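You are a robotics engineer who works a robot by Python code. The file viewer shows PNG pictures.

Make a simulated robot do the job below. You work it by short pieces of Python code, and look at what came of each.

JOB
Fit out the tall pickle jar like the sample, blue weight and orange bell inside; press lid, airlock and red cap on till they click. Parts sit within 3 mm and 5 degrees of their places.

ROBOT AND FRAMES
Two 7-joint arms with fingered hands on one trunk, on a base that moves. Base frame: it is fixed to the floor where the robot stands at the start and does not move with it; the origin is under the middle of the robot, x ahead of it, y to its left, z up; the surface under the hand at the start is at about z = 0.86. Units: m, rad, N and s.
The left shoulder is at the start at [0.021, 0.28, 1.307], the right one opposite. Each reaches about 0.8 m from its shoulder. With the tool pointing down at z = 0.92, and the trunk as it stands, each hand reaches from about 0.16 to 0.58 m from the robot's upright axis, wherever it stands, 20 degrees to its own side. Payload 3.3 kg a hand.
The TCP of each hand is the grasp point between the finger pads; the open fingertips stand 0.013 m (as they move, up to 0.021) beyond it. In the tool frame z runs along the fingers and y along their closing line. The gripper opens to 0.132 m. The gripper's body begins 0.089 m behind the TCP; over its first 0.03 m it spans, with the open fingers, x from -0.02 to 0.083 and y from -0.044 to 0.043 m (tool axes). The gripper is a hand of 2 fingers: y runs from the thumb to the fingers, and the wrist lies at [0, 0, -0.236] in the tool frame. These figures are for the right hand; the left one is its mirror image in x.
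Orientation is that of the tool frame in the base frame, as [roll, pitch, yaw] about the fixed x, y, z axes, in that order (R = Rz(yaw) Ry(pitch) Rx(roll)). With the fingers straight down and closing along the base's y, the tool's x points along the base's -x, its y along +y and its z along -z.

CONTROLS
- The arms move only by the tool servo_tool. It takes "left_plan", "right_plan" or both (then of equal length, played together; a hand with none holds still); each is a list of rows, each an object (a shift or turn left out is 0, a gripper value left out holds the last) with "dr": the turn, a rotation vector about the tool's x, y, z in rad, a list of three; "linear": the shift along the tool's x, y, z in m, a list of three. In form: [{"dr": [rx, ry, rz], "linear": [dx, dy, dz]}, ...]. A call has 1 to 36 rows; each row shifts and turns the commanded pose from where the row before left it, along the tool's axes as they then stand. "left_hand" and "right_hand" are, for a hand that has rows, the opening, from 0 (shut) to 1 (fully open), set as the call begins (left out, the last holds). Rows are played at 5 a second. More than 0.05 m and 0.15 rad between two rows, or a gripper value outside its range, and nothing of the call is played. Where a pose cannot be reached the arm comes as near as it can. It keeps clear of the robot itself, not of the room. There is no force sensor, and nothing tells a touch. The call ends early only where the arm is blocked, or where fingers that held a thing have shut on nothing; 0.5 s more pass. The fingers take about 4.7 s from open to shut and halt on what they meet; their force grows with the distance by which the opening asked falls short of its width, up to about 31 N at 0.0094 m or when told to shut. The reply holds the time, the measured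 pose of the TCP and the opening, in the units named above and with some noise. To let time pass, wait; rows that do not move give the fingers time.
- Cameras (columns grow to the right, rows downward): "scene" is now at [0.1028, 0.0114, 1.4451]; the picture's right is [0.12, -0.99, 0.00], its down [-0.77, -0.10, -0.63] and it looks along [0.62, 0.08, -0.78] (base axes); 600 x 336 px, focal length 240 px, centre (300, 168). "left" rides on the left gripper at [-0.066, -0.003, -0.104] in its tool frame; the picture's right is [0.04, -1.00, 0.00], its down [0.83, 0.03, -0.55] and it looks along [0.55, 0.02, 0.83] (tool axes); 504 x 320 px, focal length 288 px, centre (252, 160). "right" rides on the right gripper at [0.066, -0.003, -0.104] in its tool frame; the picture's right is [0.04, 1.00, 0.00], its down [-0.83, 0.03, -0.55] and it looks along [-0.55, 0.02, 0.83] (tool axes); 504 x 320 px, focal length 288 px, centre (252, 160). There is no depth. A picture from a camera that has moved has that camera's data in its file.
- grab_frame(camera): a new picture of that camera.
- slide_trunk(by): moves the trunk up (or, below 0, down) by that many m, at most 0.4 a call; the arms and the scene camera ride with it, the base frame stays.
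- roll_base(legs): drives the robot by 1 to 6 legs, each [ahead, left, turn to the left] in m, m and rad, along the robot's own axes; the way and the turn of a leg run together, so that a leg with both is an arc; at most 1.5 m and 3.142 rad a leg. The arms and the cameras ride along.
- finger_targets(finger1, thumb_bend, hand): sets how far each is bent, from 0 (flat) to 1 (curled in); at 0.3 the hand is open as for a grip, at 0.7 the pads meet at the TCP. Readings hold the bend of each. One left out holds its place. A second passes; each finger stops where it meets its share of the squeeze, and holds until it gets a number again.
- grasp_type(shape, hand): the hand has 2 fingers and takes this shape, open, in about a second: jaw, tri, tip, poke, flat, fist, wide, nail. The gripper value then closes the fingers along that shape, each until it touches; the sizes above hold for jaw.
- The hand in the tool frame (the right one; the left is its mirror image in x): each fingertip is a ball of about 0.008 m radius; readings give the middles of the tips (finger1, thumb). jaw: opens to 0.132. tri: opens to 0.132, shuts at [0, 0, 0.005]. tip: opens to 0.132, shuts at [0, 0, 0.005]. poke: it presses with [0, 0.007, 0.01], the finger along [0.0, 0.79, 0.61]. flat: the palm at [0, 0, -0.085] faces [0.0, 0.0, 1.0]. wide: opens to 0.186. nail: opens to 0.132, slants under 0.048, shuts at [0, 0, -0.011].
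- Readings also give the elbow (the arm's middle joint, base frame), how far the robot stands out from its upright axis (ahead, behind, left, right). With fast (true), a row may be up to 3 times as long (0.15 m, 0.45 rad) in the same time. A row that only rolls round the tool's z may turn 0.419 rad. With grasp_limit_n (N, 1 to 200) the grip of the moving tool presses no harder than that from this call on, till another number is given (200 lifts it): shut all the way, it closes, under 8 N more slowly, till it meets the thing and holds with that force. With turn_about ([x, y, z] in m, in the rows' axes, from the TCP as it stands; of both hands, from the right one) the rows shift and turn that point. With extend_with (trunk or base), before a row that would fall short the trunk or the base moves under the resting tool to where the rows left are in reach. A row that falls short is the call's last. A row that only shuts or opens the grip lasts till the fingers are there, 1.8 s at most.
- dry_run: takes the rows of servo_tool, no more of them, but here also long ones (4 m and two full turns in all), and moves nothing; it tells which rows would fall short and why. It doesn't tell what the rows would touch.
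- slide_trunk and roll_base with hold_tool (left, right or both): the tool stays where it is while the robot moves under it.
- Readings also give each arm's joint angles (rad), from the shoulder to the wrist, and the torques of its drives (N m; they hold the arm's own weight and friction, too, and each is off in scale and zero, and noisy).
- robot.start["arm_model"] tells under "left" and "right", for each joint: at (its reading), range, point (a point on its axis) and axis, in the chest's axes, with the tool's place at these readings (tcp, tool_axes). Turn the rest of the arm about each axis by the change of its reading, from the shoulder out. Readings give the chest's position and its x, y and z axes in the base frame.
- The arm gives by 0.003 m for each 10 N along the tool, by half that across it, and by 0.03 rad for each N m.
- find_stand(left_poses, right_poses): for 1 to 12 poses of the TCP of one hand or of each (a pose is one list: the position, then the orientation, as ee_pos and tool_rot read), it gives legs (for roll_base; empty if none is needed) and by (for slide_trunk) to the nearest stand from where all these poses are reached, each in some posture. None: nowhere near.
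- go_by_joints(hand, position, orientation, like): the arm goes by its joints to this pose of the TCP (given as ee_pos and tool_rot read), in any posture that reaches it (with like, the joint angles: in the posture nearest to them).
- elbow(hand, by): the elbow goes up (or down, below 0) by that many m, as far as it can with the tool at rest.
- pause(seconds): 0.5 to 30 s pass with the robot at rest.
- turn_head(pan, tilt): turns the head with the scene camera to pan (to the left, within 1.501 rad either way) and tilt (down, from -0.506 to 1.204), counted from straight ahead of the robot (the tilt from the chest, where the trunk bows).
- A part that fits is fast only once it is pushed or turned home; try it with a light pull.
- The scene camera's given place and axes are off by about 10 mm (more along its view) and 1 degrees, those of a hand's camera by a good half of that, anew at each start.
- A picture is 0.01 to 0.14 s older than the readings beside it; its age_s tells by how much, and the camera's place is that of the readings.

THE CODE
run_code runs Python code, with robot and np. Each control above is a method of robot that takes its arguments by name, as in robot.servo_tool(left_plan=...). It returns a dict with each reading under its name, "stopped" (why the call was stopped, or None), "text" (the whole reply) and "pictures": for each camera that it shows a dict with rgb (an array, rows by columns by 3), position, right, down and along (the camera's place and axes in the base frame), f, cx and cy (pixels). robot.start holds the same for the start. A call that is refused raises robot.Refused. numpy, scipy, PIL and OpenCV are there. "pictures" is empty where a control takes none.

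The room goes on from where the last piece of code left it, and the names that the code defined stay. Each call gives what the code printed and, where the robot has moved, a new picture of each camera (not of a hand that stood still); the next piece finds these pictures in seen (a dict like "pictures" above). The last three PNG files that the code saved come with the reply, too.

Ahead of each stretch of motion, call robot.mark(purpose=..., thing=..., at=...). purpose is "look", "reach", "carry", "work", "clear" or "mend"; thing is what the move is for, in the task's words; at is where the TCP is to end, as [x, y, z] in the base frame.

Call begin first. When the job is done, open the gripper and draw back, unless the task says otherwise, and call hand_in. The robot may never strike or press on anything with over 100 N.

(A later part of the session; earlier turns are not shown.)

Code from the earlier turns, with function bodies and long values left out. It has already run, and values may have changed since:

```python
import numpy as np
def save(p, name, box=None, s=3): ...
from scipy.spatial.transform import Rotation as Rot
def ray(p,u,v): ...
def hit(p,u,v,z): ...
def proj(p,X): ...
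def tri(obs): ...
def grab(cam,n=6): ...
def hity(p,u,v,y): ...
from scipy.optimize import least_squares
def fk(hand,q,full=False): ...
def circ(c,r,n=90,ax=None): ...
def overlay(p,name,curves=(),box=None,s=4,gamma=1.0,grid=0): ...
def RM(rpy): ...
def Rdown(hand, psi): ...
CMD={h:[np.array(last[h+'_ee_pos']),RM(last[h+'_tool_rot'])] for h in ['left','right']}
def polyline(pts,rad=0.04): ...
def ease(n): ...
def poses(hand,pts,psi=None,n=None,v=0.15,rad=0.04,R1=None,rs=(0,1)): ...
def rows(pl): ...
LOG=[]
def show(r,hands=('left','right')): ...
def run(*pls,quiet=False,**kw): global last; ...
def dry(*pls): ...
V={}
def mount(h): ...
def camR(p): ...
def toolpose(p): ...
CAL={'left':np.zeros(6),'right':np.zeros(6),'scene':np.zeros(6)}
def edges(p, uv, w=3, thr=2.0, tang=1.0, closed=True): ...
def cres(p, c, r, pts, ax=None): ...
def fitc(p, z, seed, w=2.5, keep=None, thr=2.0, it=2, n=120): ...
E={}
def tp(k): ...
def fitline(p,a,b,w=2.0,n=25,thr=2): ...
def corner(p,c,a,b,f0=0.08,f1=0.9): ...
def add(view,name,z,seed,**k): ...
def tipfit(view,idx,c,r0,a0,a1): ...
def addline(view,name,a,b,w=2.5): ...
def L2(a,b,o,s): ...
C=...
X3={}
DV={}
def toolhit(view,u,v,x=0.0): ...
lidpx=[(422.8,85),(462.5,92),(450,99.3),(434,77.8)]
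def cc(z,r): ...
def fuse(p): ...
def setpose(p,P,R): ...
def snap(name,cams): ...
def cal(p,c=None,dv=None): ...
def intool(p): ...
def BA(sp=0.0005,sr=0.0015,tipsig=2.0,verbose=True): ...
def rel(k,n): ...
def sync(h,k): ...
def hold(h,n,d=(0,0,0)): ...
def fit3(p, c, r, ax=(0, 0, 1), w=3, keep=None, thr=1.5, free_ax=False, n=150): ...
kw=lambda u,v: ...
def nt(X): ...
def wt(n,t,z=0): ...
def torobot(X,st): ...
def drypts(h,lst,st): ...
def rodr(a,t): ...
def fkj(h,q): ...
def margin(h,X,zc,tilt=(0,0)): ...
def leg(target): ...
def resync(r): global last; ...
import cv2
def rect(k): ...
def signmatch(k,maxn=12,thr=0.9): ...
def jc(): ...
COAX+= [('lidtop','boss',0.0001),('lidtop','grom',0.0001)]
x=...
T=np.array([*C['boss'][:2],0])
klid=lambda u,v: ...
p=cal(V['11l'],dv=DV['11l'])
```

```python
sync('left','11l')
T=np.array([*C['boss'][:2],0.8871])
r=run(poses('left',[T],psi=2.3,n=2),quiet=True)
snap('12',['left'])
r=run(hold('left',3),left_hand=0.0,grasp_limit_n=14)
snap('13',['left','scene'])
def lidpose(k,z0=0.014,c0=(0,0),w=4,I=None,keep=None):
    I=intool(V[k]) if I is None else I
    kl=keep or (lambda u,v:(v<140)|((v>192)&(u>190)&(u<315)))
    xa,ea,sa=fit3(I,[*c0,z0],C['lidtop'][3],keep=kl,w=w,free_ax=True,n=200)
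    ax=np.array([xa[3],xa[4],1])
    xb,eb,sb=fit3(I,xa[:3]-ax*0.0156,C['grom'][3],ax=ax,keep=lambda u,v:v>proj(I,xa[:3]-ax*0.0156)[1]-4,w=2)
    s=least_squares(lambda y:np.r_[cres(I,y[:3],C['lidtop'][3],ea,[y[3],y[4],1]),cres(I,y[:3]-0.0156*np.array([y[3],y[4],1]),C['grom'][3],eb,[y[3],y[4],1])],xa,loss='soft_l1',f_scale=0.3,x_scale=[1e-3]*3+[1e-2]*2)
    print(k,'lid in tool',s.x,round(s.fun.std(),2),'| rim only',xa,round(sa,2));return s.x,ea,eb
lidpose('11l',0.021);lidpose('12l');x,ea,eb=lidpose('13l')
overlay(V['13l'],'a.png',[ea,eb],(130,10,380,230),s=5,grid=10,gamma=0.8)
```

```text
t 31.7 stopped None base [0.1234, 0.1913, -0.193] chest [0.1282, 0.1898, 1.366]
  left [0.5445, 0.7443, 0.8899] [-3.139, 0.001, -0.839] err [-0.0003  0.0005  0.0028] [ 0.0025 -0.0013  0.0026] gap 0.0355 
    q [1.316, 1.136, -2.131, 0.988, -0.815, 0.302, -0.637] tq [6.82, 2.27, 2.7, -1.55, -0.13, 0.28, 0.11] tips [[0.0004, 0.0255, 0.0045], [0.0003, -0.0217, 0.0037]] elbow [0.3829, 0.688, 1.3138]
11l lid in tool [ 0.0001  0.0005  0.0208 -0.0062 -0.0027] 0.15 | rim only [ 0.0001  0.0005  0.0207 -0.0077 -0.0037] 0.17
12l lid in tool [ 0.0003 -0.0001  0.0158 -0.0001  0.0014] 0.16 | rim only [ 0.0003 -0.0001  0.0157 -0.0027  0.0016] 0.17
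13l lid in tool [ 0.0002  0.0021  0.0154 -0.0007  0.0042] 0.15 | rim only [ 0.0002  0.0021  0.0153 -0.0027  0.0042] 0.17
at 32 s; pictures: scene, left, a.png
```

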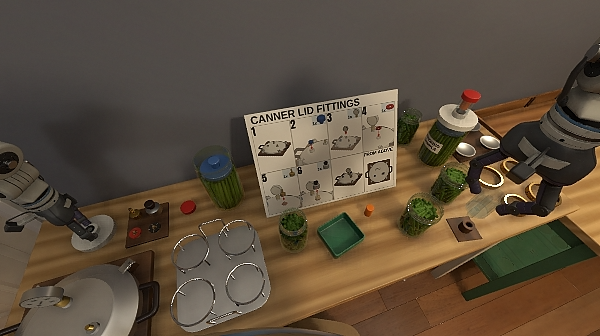

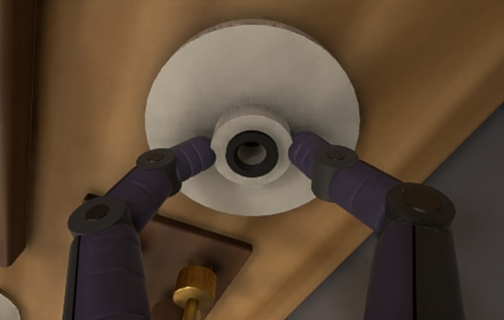

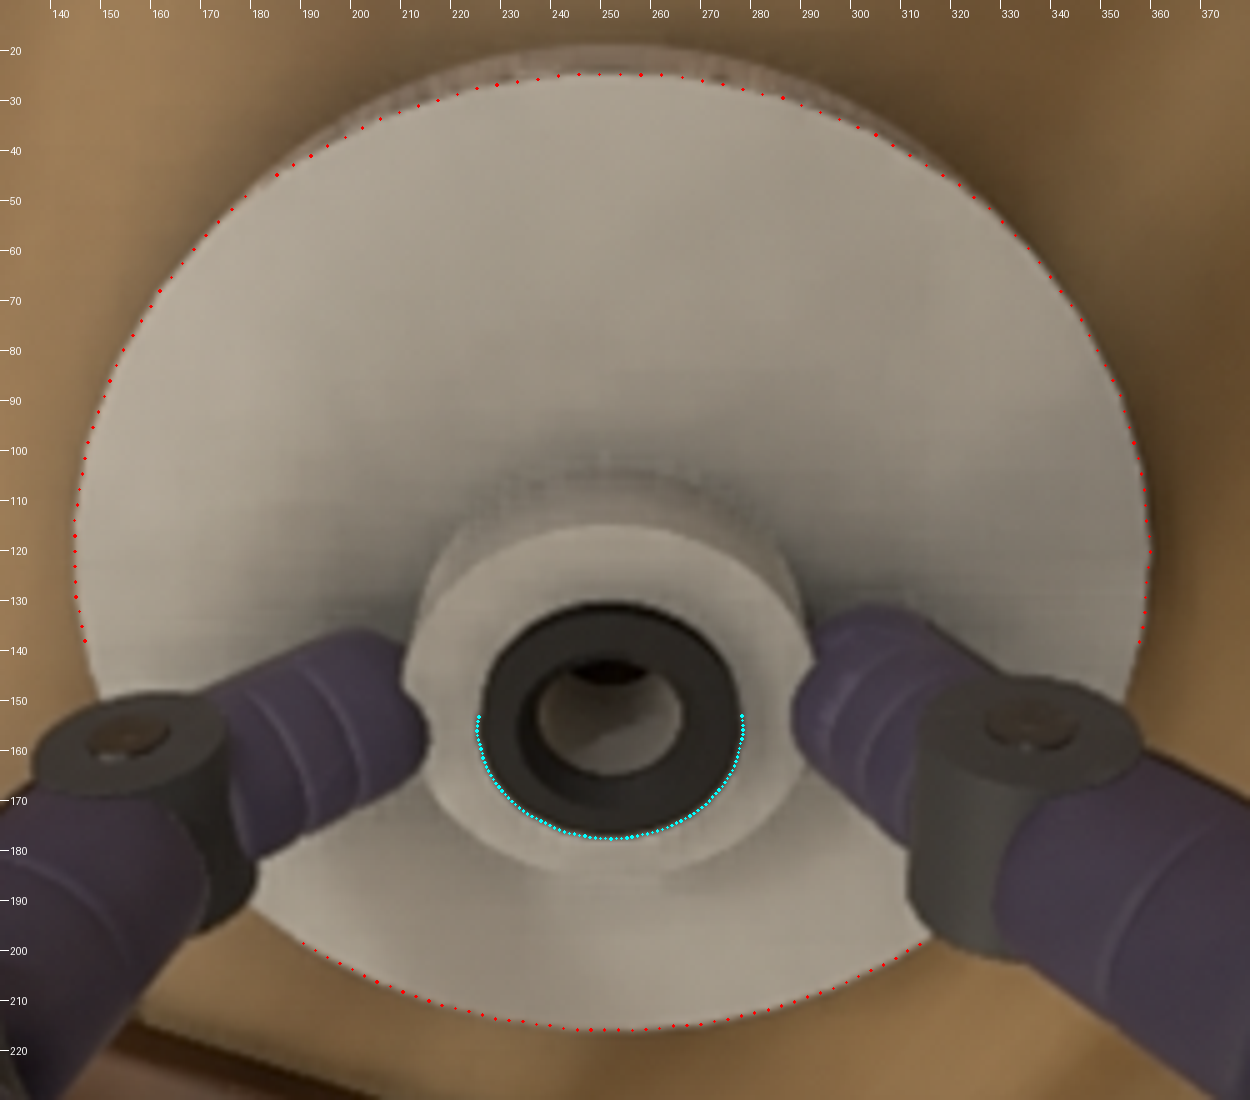

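```python
for r in LOG[-4:]:
    print(r['t'],r['left_ee_pos'],r['left_tool_rot'],r['chest position'],r['left_joint torques'],r['left_joint angles'],r['left_fingertips'],r['left_bend'],r['trunk travel left (down, up)'],r['chest axes'])
overlay(V['12l'],'a.png',[],(170,90,340,210),s=8,grid=10,gamma=0.8)
overlay(V['13s'],'b.png',[],(50,195,130,265),s=12,grid=10,gamma=0.7)
```

```text
27.5 [0.5412, 0.7424, 0.9412] [-3.141, 0.001, -0.844] [0.1293, 0.1921, 1.3647] [7.89, -0.39, 4.94, -1.59, -0.06, -0.03, 0.19] [1.532, 1.255, -2.136, 1.164, -0.998, 0.213, -0.67] [[0.0004, 0.0358, 0.0049], [0.0004, -0.0359, 0.0057]] [0.53, 0.53] [-0.647, 0.114] [[0.9809, -0.1945, -0.0052], [0.1945, 0.9809, -0.0013], [0.0053, 0.0003, 1.0]]
29.1 [0.5459, 0.7436, 0.8942] [3.138, -0.006, -0.826] [0.1296, 0.1921, 1.3647] [8.06, 3.24, 3.77, -1.76, 0.04, -0.06, 0.19] [1.335, 1.148, -2.131, 0.997, -0.833, 0.309, -0.635] [[0.0, 0.0332, 0.0047], [0.0003, -0.0334, 0.0048]] [0.55, 0.55] [-0.647, 0.114] [[0.9809, -0.1945, -0.0054], [0.1945, 0.9809, -0.0013], [0.0055, 0.0002, 1.0]]
30.0 [0.5442, 0.7441, 0.8903] [-3.141, 0.001, -0.838] [0.128, 0.1895, 1.3661] [6.94, 1.92, 2.78, -1.69, -0.05, 0.0, 0.11] [1.316, 1.134, -2.131, 0.983, -0.817, 0.307, -0.637] [[0.0, 0.0332, 0.0047], [0.0003, -0.0334, 0.0048]] [0.55, 0.54] [-0.647, 0.114] [[0.9809, -0.1945, -0.0049], [0.1945, 0.9809, -0.0005], [0.0049, -0.0005, 1.0]]
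31.7 [0.5445, 0.7443, 0.8899] [-3.139, 0.001, -0.839] [0.1282, 0.1898, 1.366] [6.82, 2.27, 2.7, -1.55, -0.13, 0.28, 0.11] [1.316, 1.136, -2.131, 0.988, -0.815, 0.302, -0.637] [[0.0004, 0.0255, 0.0045], [0.0003, -0.0217, 0.0037]] [0.6, 0.61] [-0.647, 0.114] [[0.9809, -0.1945, -0.005], [0.1945, 0.9809, -0.0008], [0.0051, -0.0002, 1.0]]
at 32 s; pictures: a.png, b.png
```

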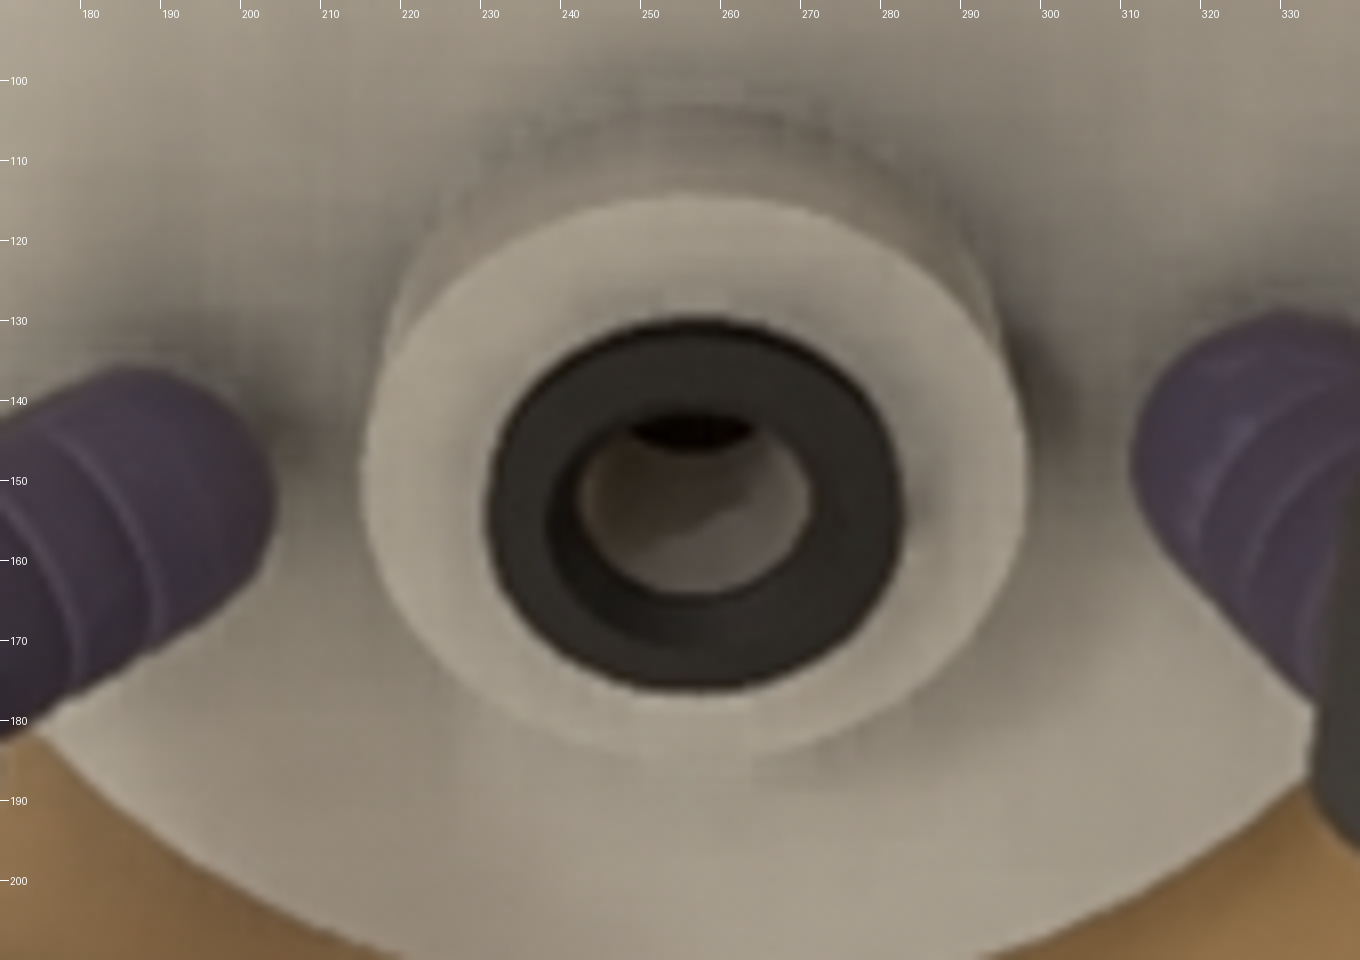

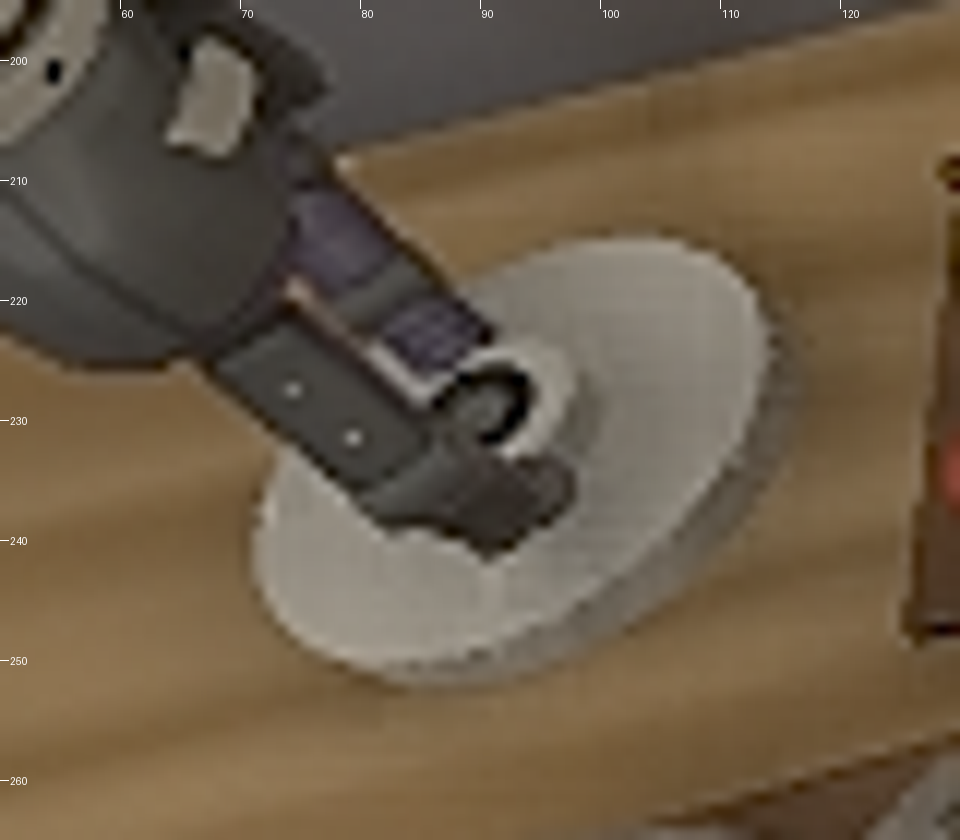

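```python
robot.mark(purpose='carry',thing='lid onto the tall pickle jar',at=[0.634,0.380,1.067])
sync('left','13l')
Rl=Rdown('left',2.3);T=np.array([*C['rim'][:2],0])-Rl@np.array([0.0002,0.0021,0])
pl=poses('left',[CMD['left'][0]+[0,0,0.09],[0.60,0.52,1.112],T+[0,0,1.112],T+[0,0,1.088]],psi=2.3,v=0.17,rad=0.05)
dry(pl)
r=run(pl)
snap('14',['left','scene'])
x,ea,eb=lidpose('14l',0.0155,(0,0.002))
print(rel('14l','rim'))
overlay(cal(V['14l']),'a.png',[ea,eb]+jc(),s=3,grid=20,gamma=0.7)
overlay(cal(V['14s']),'b.png',jc(),(170,120,260,220),s=10,grid=10,gamma=0.6)
```

```text
every row is in reach
left fingertips at the last pose, as now bent (base frame): [[0.612, 0.363, 1.083], [0.648, 0.395, 1.083]]
t 36.4 stopped None base [0.1234, 0.1913, -0.193] chest [0.1296, 0.1896, 1.3666]
  left [0.6318, 0.3795, 1.086] [3.141, -0.002, -0.849] err [-0.002  -0.0009 -0.002 ] [-0.0019 -0.0009 -0.0074] gap 0.0345 
    q [1.888, 0.468, -2.075, 1.386, -1.262, 0.339, 0.25] tq [14.3, -0.97, 5.33, -1.93, -0.02, 0.07, 0.15] tips [[-0.0006, 0.026, 0.005], [0.0003, -0.0217, 0.0037]] elbow [0.4776, 0.5189, 1.4372]
14l lid in tool [ 0.0003  0.0022  0.0157  0.0037 -0.0048] 0.16 | rim only [ 0.0003  0.0022  0.0156  0.0012 -0.0041] 0.18
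[ 0.0005 -0.      0.0395]
at 36 s; pictures: scene, left, a.png, b.png
```

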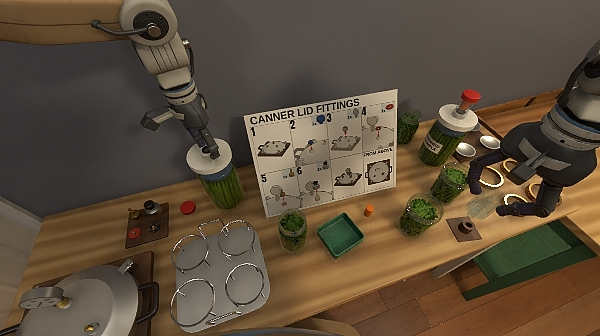

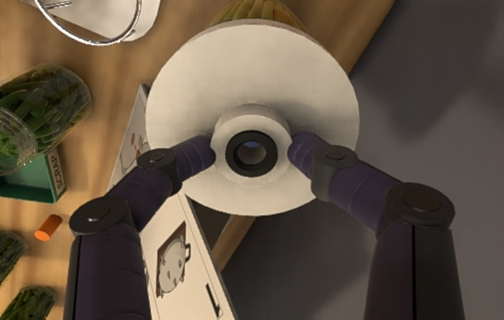

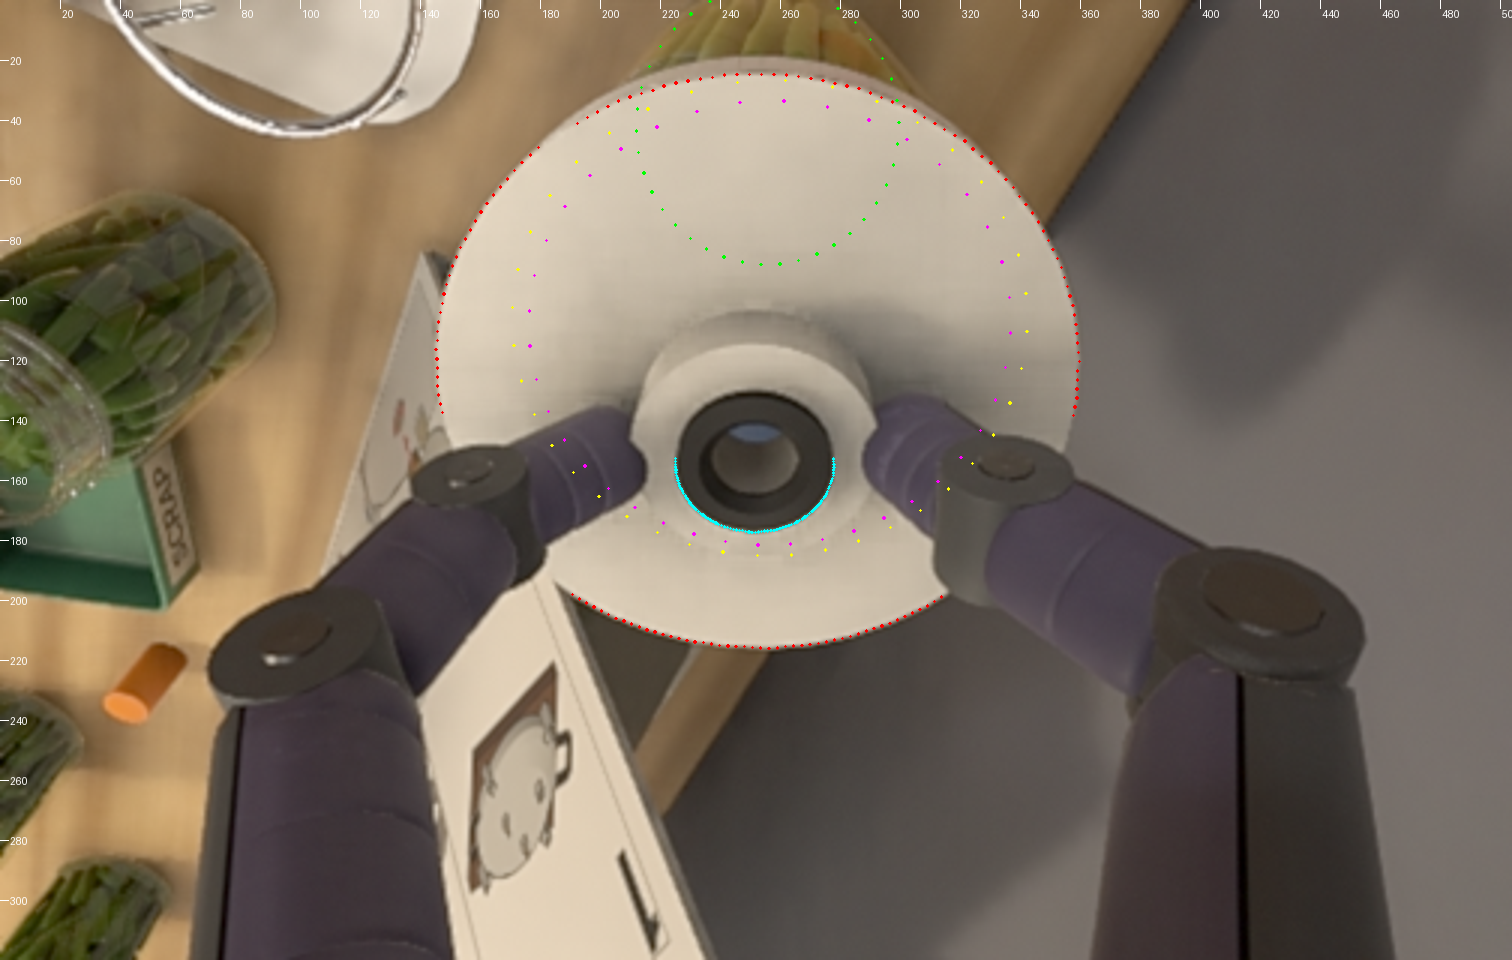

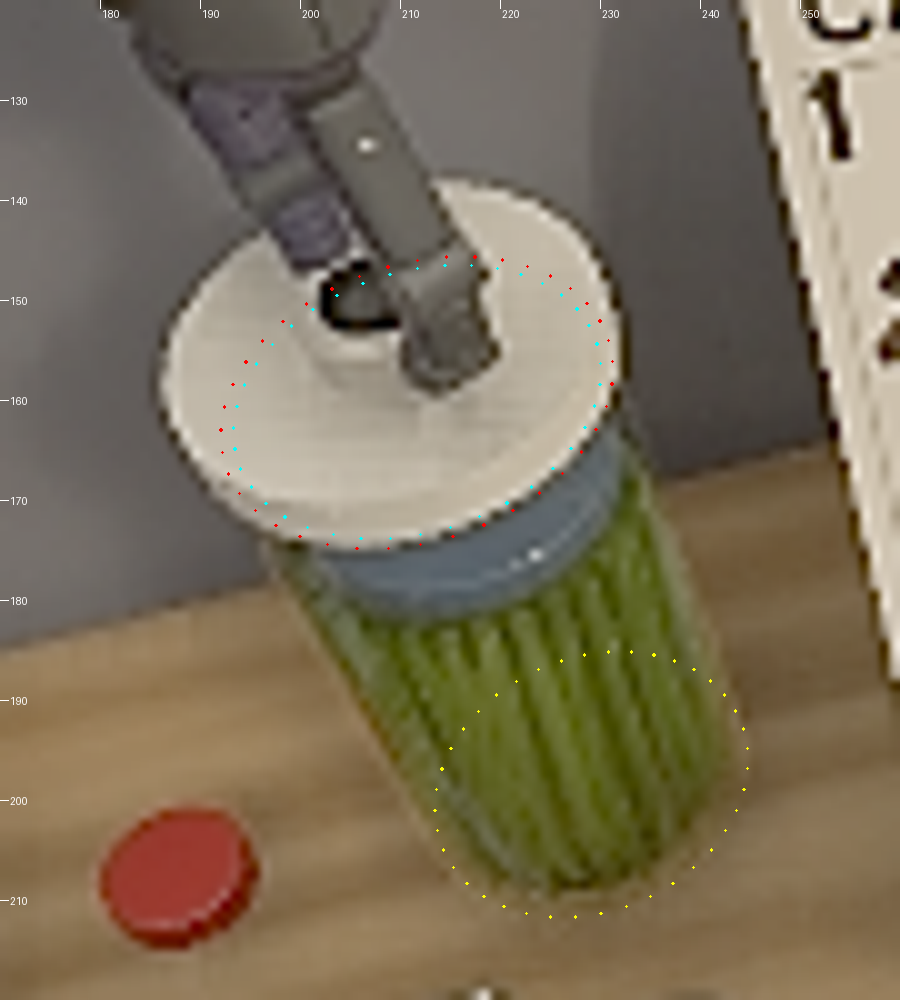

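```python
def track(pa,pb,uv,uvb,h=9,w=6):
    A=np.asarray(pa['rgb'],np.float32);Bm=np.asarray(pb['rgb'],np.float32)
    t=cv2.getRectSubPix(A,(2*h+1,2*h+1),(float(uv[0]-0.5),float(uv[1]-0.5)));s=cv2.getRectSubPix(Bm,(2*(h+w)+1,2*(h+w)+1),(float(uvb[0]-0.5),float(uvb[1]-0.5)))
    K=4;t=cv2.resize(t,None,fx=K,fy=K,interpolation=cv2.INTER_CUBIC);s=cv2.resize(s,None,fx=K,fy=K,interpolation=cv2.INTER_CUBIC)
    m=cv2.matchTemplate(s,t,cv2.TM_CCOEFF_NORMED);b,a=np.unravel_index(m.argmax(),m.shape)
    if min(a,b)==0 or max(a,b)==m.shape[0]-1: return None,0
    da=0.5*(m[b,a-1]-m[b,a+1])/(m[b,a-1]-2*m[b,a]+m[b,a+1]);db=0.5*(m[b-1,a]-m[b+1,a])/(m[b-1,a]-2*m[b,a]+m[b+1,a])
    return np.array(uvb)+np.array([a+da,b+db])/K-w,m[b,a]
def register(ka,kb,pts,sp=0.001,sr=0.003):
    pa=cal(V[ka],dv=DV[ka]);X=[];U=[]
    for u,v,z in pts:
        if z=='sign':
            sg=np.array([X3[n] for n in X3 if n.startswith('sg')]);nn=np.linalg.svd(sg-sg.mean(0))[2][2];o,d=ray(pa,u,v);P=o+d*((sg.mean(0)-o)@nn)/(d@nn)
        else: P=hit(pa,u,v,z)
        uv,sc=track(V[ka],V[kb],(u,v),proj(cal(V[kb]),P),h=int(min(9,v-1)))
        if sc>0.85: X.append(P);U.append(uv)
    X=np.array(X);U=np.array(U)
    s=least_squares(lambda d:np.r_[(proj(cal(V[kb],dv=d),X)-U).ravel()/0.2,d[:3]/sp,d[3:]/sr],np.zeros(6),loss='soft_l1',x_scale=1e-3)
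    DV[kb]=s.x;print(len(X),'pts; dv',s.x,'+-',np.sqrt(np.diag(np.linalg.inv(s.jac.T@s.jac))),'res',(s.fun[:-6]*0.2).round(1))
FE9=[(245,7,0.96),(268,7,0.96),(128,38,0.91),(60,10,0.89),(43,232,0.89),(55,221,0.865),(56,170,0.88),(55,198,0.889),(172,255,'sign'),(170,280,'sign'),(185,232,'sign'),(211,298,'sign'),(60,95,0.91),(40,120,0.94),(15,148,0.95),(40,298,0.9),(134,145,'sign')]
register('9l','14l',FE9)
print('rim in tool',rel('14l','rim'),'lid',x)
# scene camera cross-check
register('9s','14s',[(u,v,'sign') for u,v in [(254,131),(264,178),(292,124),(299,171),(275,148),(320,119)]]+[(187,207,0.87),(150,207,0.9),(134,233,0.87),(226,206,0.87)],sp=0.001,sr=0.002)
p=cal(V['14s'],dv=DV['14s']);P,R=toolpose(V['14l']);P=P+DV['14l'][:3];Lc=P+R@x[:3]
print('lid world',Lc,'scene fit',fitc(p,Lc[2],[Lc[0],Lc[1],0.0522],w=1,keep=lambda u,v:((u<196)&(v<160))|((u>215)&(v<149)))[0],'rim',C['rim'])
```

```text
17 pts; dv [-0.0003  0.0006  0.0004 -0.0024  0.0005  0.0003] +- [0.0001 0.0001 0.0001 0.0005 0.0007 0.0004] res [-0.1 -0.2  0.2  0.2  0.1  0.  -0.1  0.  -0.   0.  -0.1 -0.  -0.  -0.1
  0.   0.1 -0.   0.1 -0.   0.   0.1 -0.2 -0.  -0.1  0.1  0.1  0.1 -0.
 -0.4 -0.1  0.2 -0.   0.   0.6]
rim in tool [0.0011 0.     0.0399] lid [ 0.0003  0.0022  0.0157  0.0037 -0.0048]
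10 pts; dv [ 0.0003  0.0003  0.      0.0002 -0.0005  0.0004] +- [0.0008 0.0007 0.0006 0.0009 0.0012 0.001 ] res [-0.  -0.  -0.   0.  -0.   0.  -0.   0.   0.  -0.1 -0.   0.   0.   0.
  0.  -0.  -0.   0.  -0.  -0. ]
lid world [0.6302 0.3782 1.0708] scene fit [0.6317 0.3799 0.0522] rim [0.6324 0.3788 1.0466 0.048 ]
at 36 s; pictures: none, as the robot has not moved
```

```python
def multi(views,seeds,z,r,keeps=None,w=1.0):
    es=[]
    for i,(k,sd_) in enumerate(zip(views,seeds)):
        p=cal(V[k],dv=DV.get(k));xx,e,sd=fitc(p,z,sd_,w=w,keep=keeps[i] if keeps else None);es.append((p,e))
    s=least_squares(lambda y:np.concatenate([cres(p,y[:3],y[3],e) for p,e in es]),[xx[0],xx[1],z,r],loss='soft_l1',f_scale=0.3,x_scale=1e-3);return s.x,s.fun.std()
print('sample lid',multi(['5s','6s'],[lidpx,[(438.3,114),(478,121),(464,128.3),(449,103.7)]],1.05,0.052))
print('sample cap',multi(['5s','6s'],[[(446,62.5),(464,66),(453,59.3),(458,69)],[(462,93),(481,96.5),(469,89),(474,100.5)]],1.115,0.022))
xl=x.copy()
sync('left','14l')
T=np.array([*C['rim'][:2],0])-Rl@np.array([xl[0],xl[1],0])
r=run(poses('left',[T+[0,0,1.082],T+[0,0,1.070]],psi=2.3,n=6,rad=0.002))
snap('15',['left','scene'])
x,ea,eb=lidpose('15l',0.0155,(0,0.002))
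register('9l','15l',FE9);print('rim in tool',rel('15l','rim'))
overlay(cal(V['15s']),'b.png',[],(170,120,260,220),s=10,grid=10,gamma=0.8)
```

```text
sample lid (array([ 0.7424, -0.3137,  1.0504,  0.0522]), np.float64(0.20495352341828801))
sample cap (array([ 0.7441, -0.315 ,  1.1204,  0.0218]), np.float64(0.22870471884178947))
t 37.9 stopped None base [0.1234, 0.1913, -0.193] chest [0.1295, 0.1895, 1.3666]
  left [0.6326, 0.381, 1.0702] [3.139, -0.003, -0.84] err [-0.0012  0.0005  0.0002] [-0.004  -0.0001  0.0016] gap 0.0334 
    q [1.85, 0.464, -2.082, 1.363, -1.237, 0.319, 0.246] tq [13.72, -1.21, 5.06, -2.19, -0.12, -0.15, 0.18] tips [[0.0012, 0.0256, 0.0043], [0.0003, -0.0217, 0.0037]] elbow [0.477, 0.516, 1.428]
15l lid in tool [0.0003 0.0016 0.0159 0.0068 0.0072] 0.19 | rim only [0.0003 0.0016 0.0157 0.0031 0.0069] 0.22
15 pts; dv [ 0.0009  0.0003 -0.0003 -0.002   0.0015 -0.0001] +- [0.0002 0.0002 0.0002 0.0008 0.0011 0.0005] res [-0.1 -0.6  0.1  0.2 -0.3  0.3  0.4  0.1  0.2 -0.2 -0.2  0.2  0.2 -0.1
  0.1 -0.3  0.2  0.1 -0.1 -0.7  0.1  0.9 -0.3  0.1 -0.4 -0.1 -0.1  0.7
  0.1 -0.6]
rim in tool [0.0009 0.0022 0.0233]
at 38 s; pictures: scene, left, b.png
```

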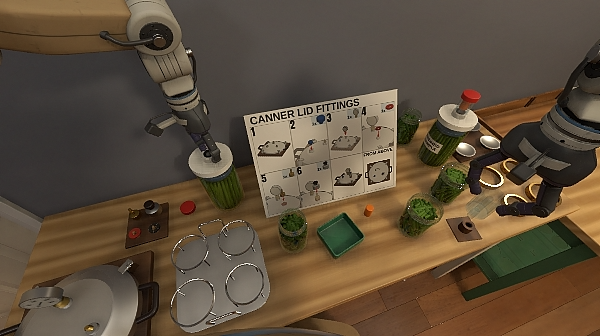

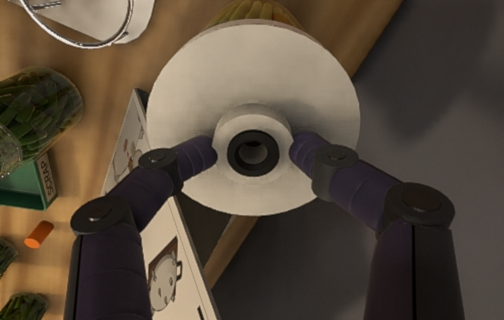

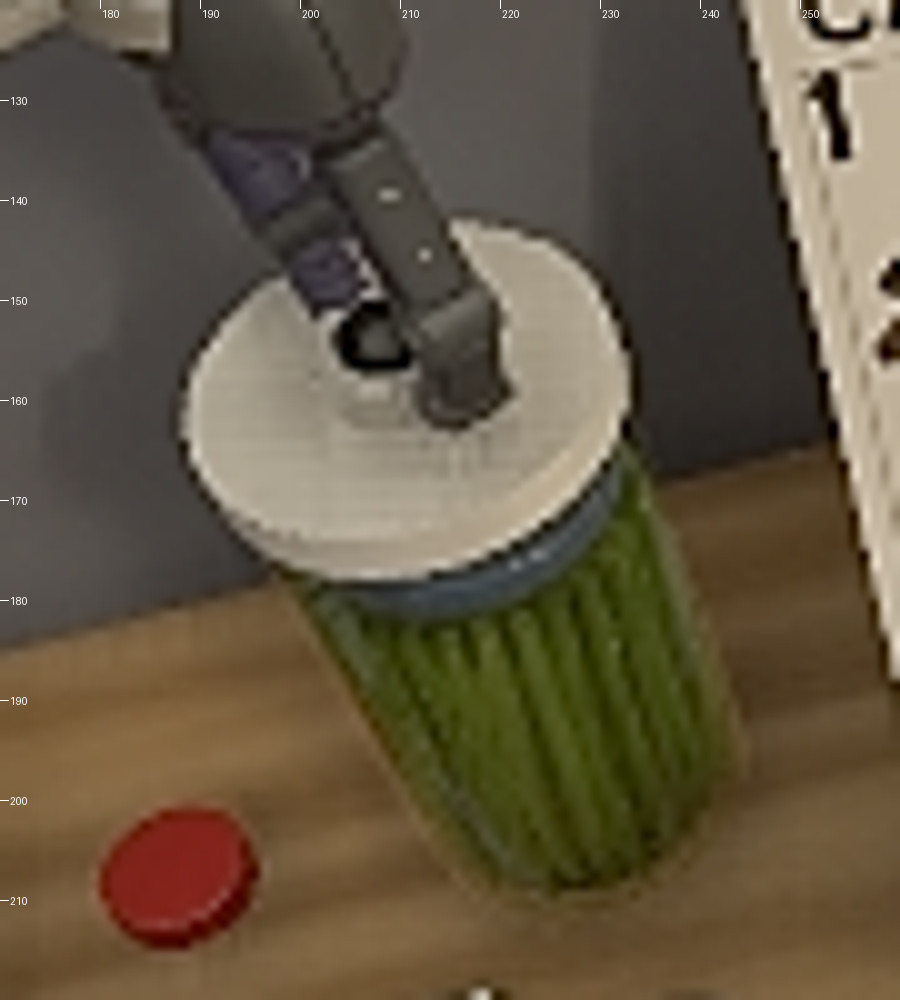

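```python
robot.mark(purpose='work',thing='press the lid on till it clicks',at=[0.634,0.380,1.060])
pa=cal(V['9l'],dv=DV['9l']);pb=cal(V['15l'],dv=DV['15l'])
def remap(pts,pa,pb):
    out=[]
    for u,v,z in pts:
        if z=='sign':
            sg=np.array([X3[n] for n in X3 if n.startswith('sg')]);nn=np.linalg.svd(sg-sg.mean(0))[2][2];o,d=ray(pa,u,v);P=o+d*((sg.mean(0)-o)@nn)/(d@nn)
        else: P=hit(pa,u,v,z)
        uv=proj(pb,P)
        if 10<uv[0]<494 and 5<uv[1]<310: out.append((uv[0],uv[1],z))
    return out
FE15=remap(FE9,pa,pb)
import io,contextlib
def lidworld(k,z0=0.014):
    x,ea,eb=lidpose(k,z0,(0,0.0016),w=6)
    with contextlib.redirect_stdout(io.StringIO()): register('15l',k,FE15)
    P,R=toolpose(V[k]);P=P+DV[k][:3];R=Rot.from_rotvec(DV[k][3:]).as_matrix()@R
    print('   TCP',P,'cmd',V[k]['cmd'][0],'lid top world',P+R@x[:3],'axis',-R@np.array([x[3],x[4],1]));return x
lidworld('15l',0.0159)
r=run(poses('left',[T+[0,0,1.060]],n=4))
snap('16',['left','scene']);x=lidworld('16l')
```

```text
15l lid in tool [0.0003 0.0016 0.0159 0.0068 0.0069] 0.19 | rim only [0.0003 0.0016 0.0157 0.0032 0.0068] 0.22
   TCP [0.6335 0.381  1.0698] cmd [0.6338 0.3805 1.07  ] lid top world [0.6325 0.3796 1.054 ] axis [0.0021 0.0148 0.9999]
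t 39.1 stopped None base [0.1234, 0.1913, -0.193] chest [0.1267, 0.1891, 1.3661]
  left [0.6333, 0.3806, 1.066] [-3.138, -0.004, -0.839] err [-0.0005  0.0001  0.006 ] [-0.0006 -0.0053  0.0026] gap 0.0339 
    q [1.838, 0.457, -2.086, 1.349, -1.23, 0.312, 0.243] tq [8.04, -1.7, 2.75, -1.45, 0.61, -0.18, 0.12] tips [[0.0012, 0.0256, 0.0043], [0.0003, -0.0217, 0.0037]] elbow [0.4814, 0.5147, 1.4273]
16l lid in tool [ 0.0002  0.0018  0.0155 -0.001   0.0054] 0.19 | rim only [ 0.0002  0.0018  0.0153 -0.0046  0.0065] 0.21
   TCP [0.6334 0.3804 1.0662] cmd [0.6338 0.3805 1.06  ] lid top world [0.6322 0.379  1.0507] axis [0.0014 0.0059 1.    ]
at 39 s; pictures: scene, left
```

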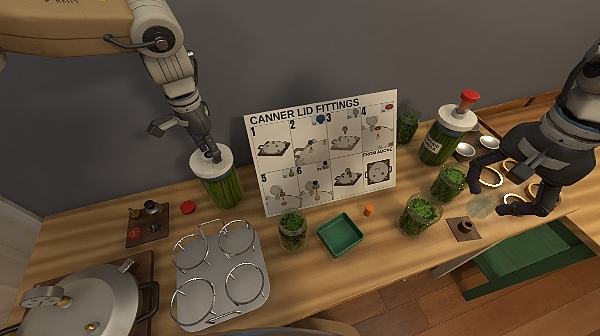

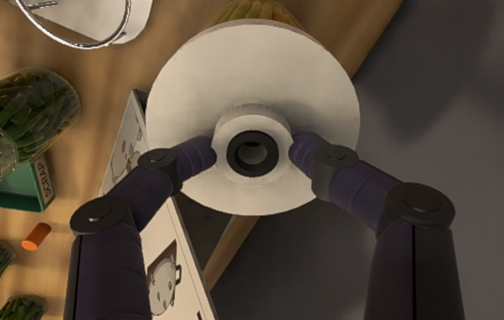

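```python
r=run(poses('left',[T+[0,0,1.053]],n=3))
snap('17',['left','scene']);x=lidworld('17l')
```

```text
t 39.8 stopped None base [0.1234, 0.1913, -0.193] chest [0.125, 0.19, 1.3666]
  left [0.6334, 0.3806, 1.0656] [-3.136, -0.004, -0.837] err [-0.0004  0.0001  0.0126] [ 0.0008 -0.0068  0.0046] gap 0.0356 
    q [1.834, 0.454, -2.086, 1.34, -1.229, 0.311, 0.239] tq [2.57, -2.26, 0.89, -0.21, 1.35, -0.02, 0.14] tips [[-0.0003, 0.026, 0.0038], [0.0003, -0.0217, 0.0037]] elbow [0.4804, 0.5162, 1.4255]
17l lid in tool [ 0.0002  0.0019  0.0152 -0.0018  0.0089] 0.19 | rim only [ 0.0002  0.0019  0.015  -0.0053  0.0092] 0.21
   TCP [0.6335 0.3806 1.0659] cmd [0.6338 0.3805 1.053 ] lid top world [0.6322 0.3791 1.0508] axis [0.0017 0.0068 1.    ]
at 40 s; pictures: scene
```

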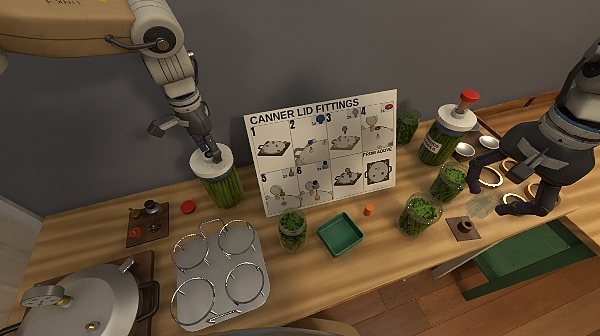

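```python
robot.mark(purpose='work',thing='check the lid with a light pull',at=[0.634,0.380,1.070])
r=run(poses('left',[T+[0,0,1.0695]],n=5),grasp_limit_n=3)
snap('18',['left','scene']);x=lidworld('18l',0.017)
```

```text
t 41.3 stopped None base [0.1235, 0.1913, -0.193] chest [0.1299, 0.1895, 1.3671]
  left [0.6334, 0.3812, 1.0701] [-3.139, -0.001, -0.84] err [-0.0004  0.0007  0.0006] [ 0.001  -0.0026  0.0016] gap 0.0342 
    q [1.847, 0.461, -2.077, 1.363, -1.244, 0.311, 0.25] tq [15.13, -0.68, 6.33, -1.77, -0.06, 0.16, 0.19] tips [[0.0002, 0.0278, 0.0052], [-0.0002, -0.0236, 0.005]] elbow [0.4794, 0.514, 1.4269]
18l lid in tool [0.0001 0.0022 0.0182 0.0028 0.0064] 0.2 | rim only [ 0.0001  0.0022  0.018  -0.0005  0.0055] 0.23
   TCP [0.634  0.3802 1.0688] cmd [0.6338 0.3805 1.0695] lid top world [0.6324 0.3787 1.0506] axis [0.0026 0.0059 1.    ]
at 41 s; pictures: scene, left
```

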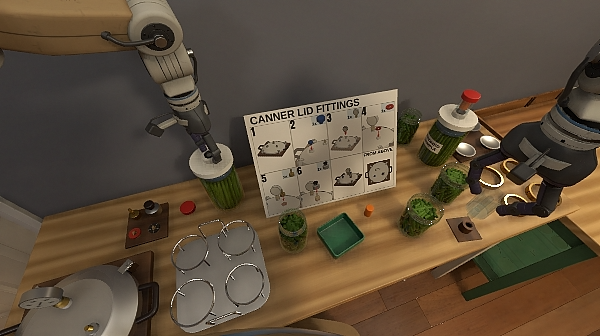

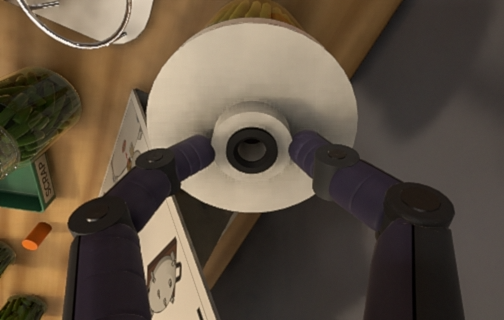

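```python
W5s=cal(V['5s'],dv=DV['5s']);W6s=cal(V['6s'],dv=DV['6s']);W5l=cal(V['5l'],dv=DV['5l']);W10=cal(V['10l'],dv=DV['10l'])
print('handle a',tri([(W5s,175.7,155),(W6s,199,225.5),(W5l,449,68)]))
print('handle b',tri([(W5s,195.5,153.7),(W6s,219,219.5),(W5l,397,116.5)]))
print('plate',hit(W6s,168,202.3,0.865),hit(W6s,168,236,0.865),hit(W10,257.5,201,0.865))
print('cap',C['captop'])
for z in [0.859,0.862]: print(z,fitc(W10,z,[*C['captop'][:2],0.0222],w=2,keep=lambda u,v:(v<283)&(u<166))[0])
Cc=C['captop']
overlay(W10,'a.png',[circ(Cc[:3],0.0222),circ([*Cc[:2],0.860],0.0222)],(130,260,210,320),s=12,grid=10,gamma=0.7)
snap('18',['right'])
overlay(V['18r'],'b.png',[proj(intool(V['18r']),circ([0.0001,0.0001,-0.0101],0.0178,40)),proj(intool(V['18r']),circ([0.0004,0,0.0391],0.0181,40))],(150,60,340,230),7,grid=10,gamma=0.7)
print('skirting left',hit(cal(V['0l']),30,287,0),hit(cal(V['0l']),0,245,0),'floor',hit(cal(V['0l']),0,110,0),'behind',hit(cal(V['0l']),200,250,0))
```

```text
handle a (array([0.5148, 0.4296, 0.9228]), [array([-0.3167,  0.7599]), array([-0.0686,  0.0976]), array([0.8738, 2.849 ])])
handle b (array([0.5284, 0.3766, 0.9222]), [array([-0.6674,  0.2827]), array([ 1.2732, -0.0396]), array([2.3146, 0.152 ])])
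plate [0.6289 0.5629 0.865 ] [0.5188 0.5343 0.865 ] [0.6027 0.6692 0.865 ]
cap [0.6023 0.498  0.8725 0.0226]
0.859 [0.6217 0.486  0.0417]
0.862 [0.6248 0.4894 0.0457]
skirting left [-1.6361  2.0501  0.    ] [-1.1464  2.024   0.    ] floor [-0.1694  1.4881  0.    ] behind [-1.2487  0.6524  0.    ]
at 41 s; pictures: a.png, b.png
```

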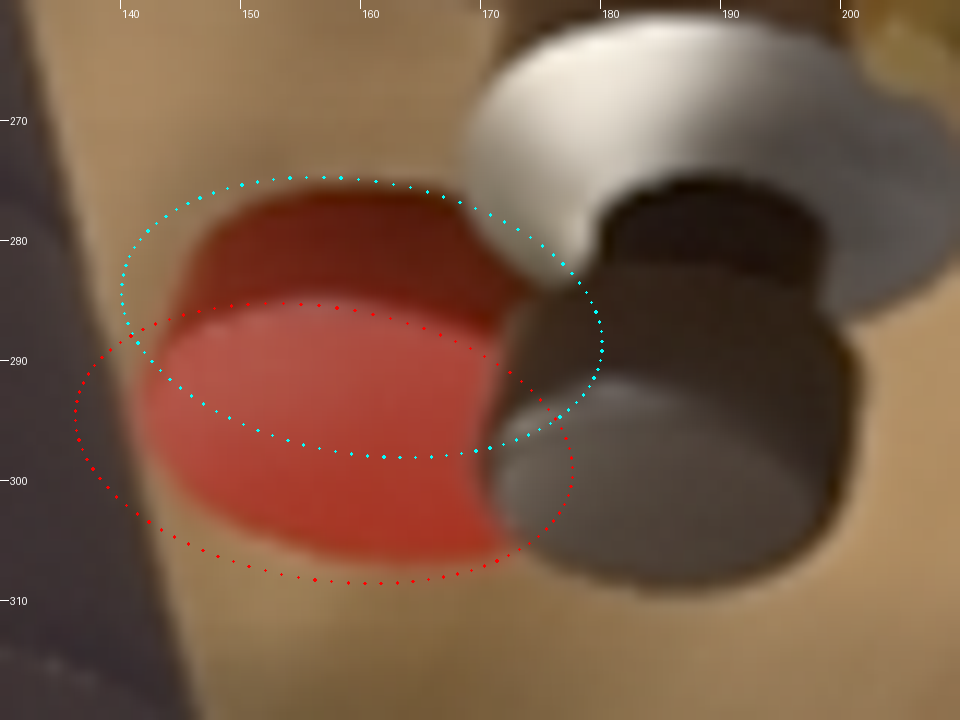

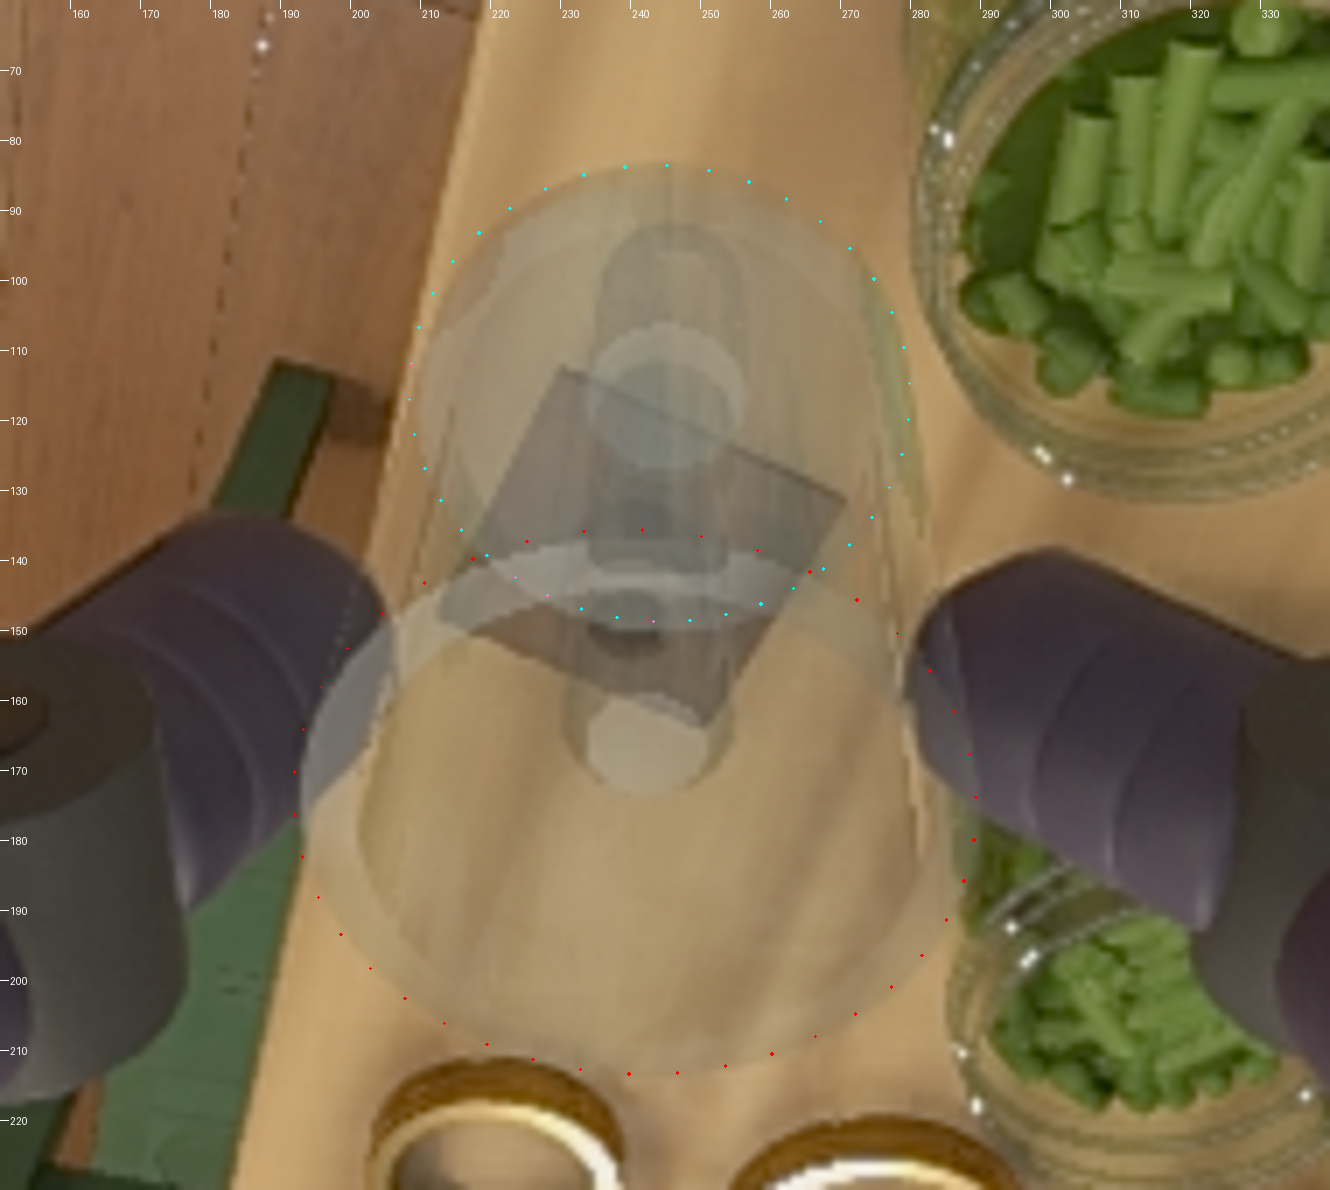

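```python
robot.mark(purpose='reach',thing='red cap',at=[0.605,0.498,0.876])
sync('left','18l')
p0=CMD['left'][0].copy()
pl=poses('left',[p0+[0,0,0.027],[0.600,0.510,1.095],[0.604,0.499,0.93]],psi=2.3,v=0.15,rad=0.03)
pl['poses']=[(p0,CMD['left'][1])]+pl['poses']
dry(pl)
r=run(pl,left_hand=0.46)
snap('19',['left','scene'])
overlay(cal(V['19l']),'a.png',[circ([0.605,0.498,0.872],0.0218,40)],(170,30,350,180),s=7,grid=10,gamma=0.7)
overlay(V['19s'],'b.png',[],(80,80,280,240),s=6,gamma=0.8)
```

```text
every row is in reach
left fingertips at the last pose, as now bent (base frame): [[0.583, 0.481, 0.927], [0.62, 0.515, 0.927]]
t 46.0 stopped None base [0.1234, 0.1913, -0.193] chest [0.1293, 0.1917, 1.3658]
  left [0.6051, 0.5005, 0.9311] [-3.139, -0.001, -0.838] err [0.0011 0.0015 0.0011] [ 0.001  -0.0026  0.0036] gap 0.0608 
    q [1.567, 0.75, -2.168, 1.395, -0.974, 0.089, 0.031] tq [12.38, -0.63, 5.06, -1.3, -0.09, 0.12, 0.18] tips [[0.0006, 0.0379, 0.0057], [0.0002, -0.0392, 0.0056]] elbow [0.4589, 0.5973, 1.3515]
at 46 s; pictures: scene, left, a.png, b.png
```

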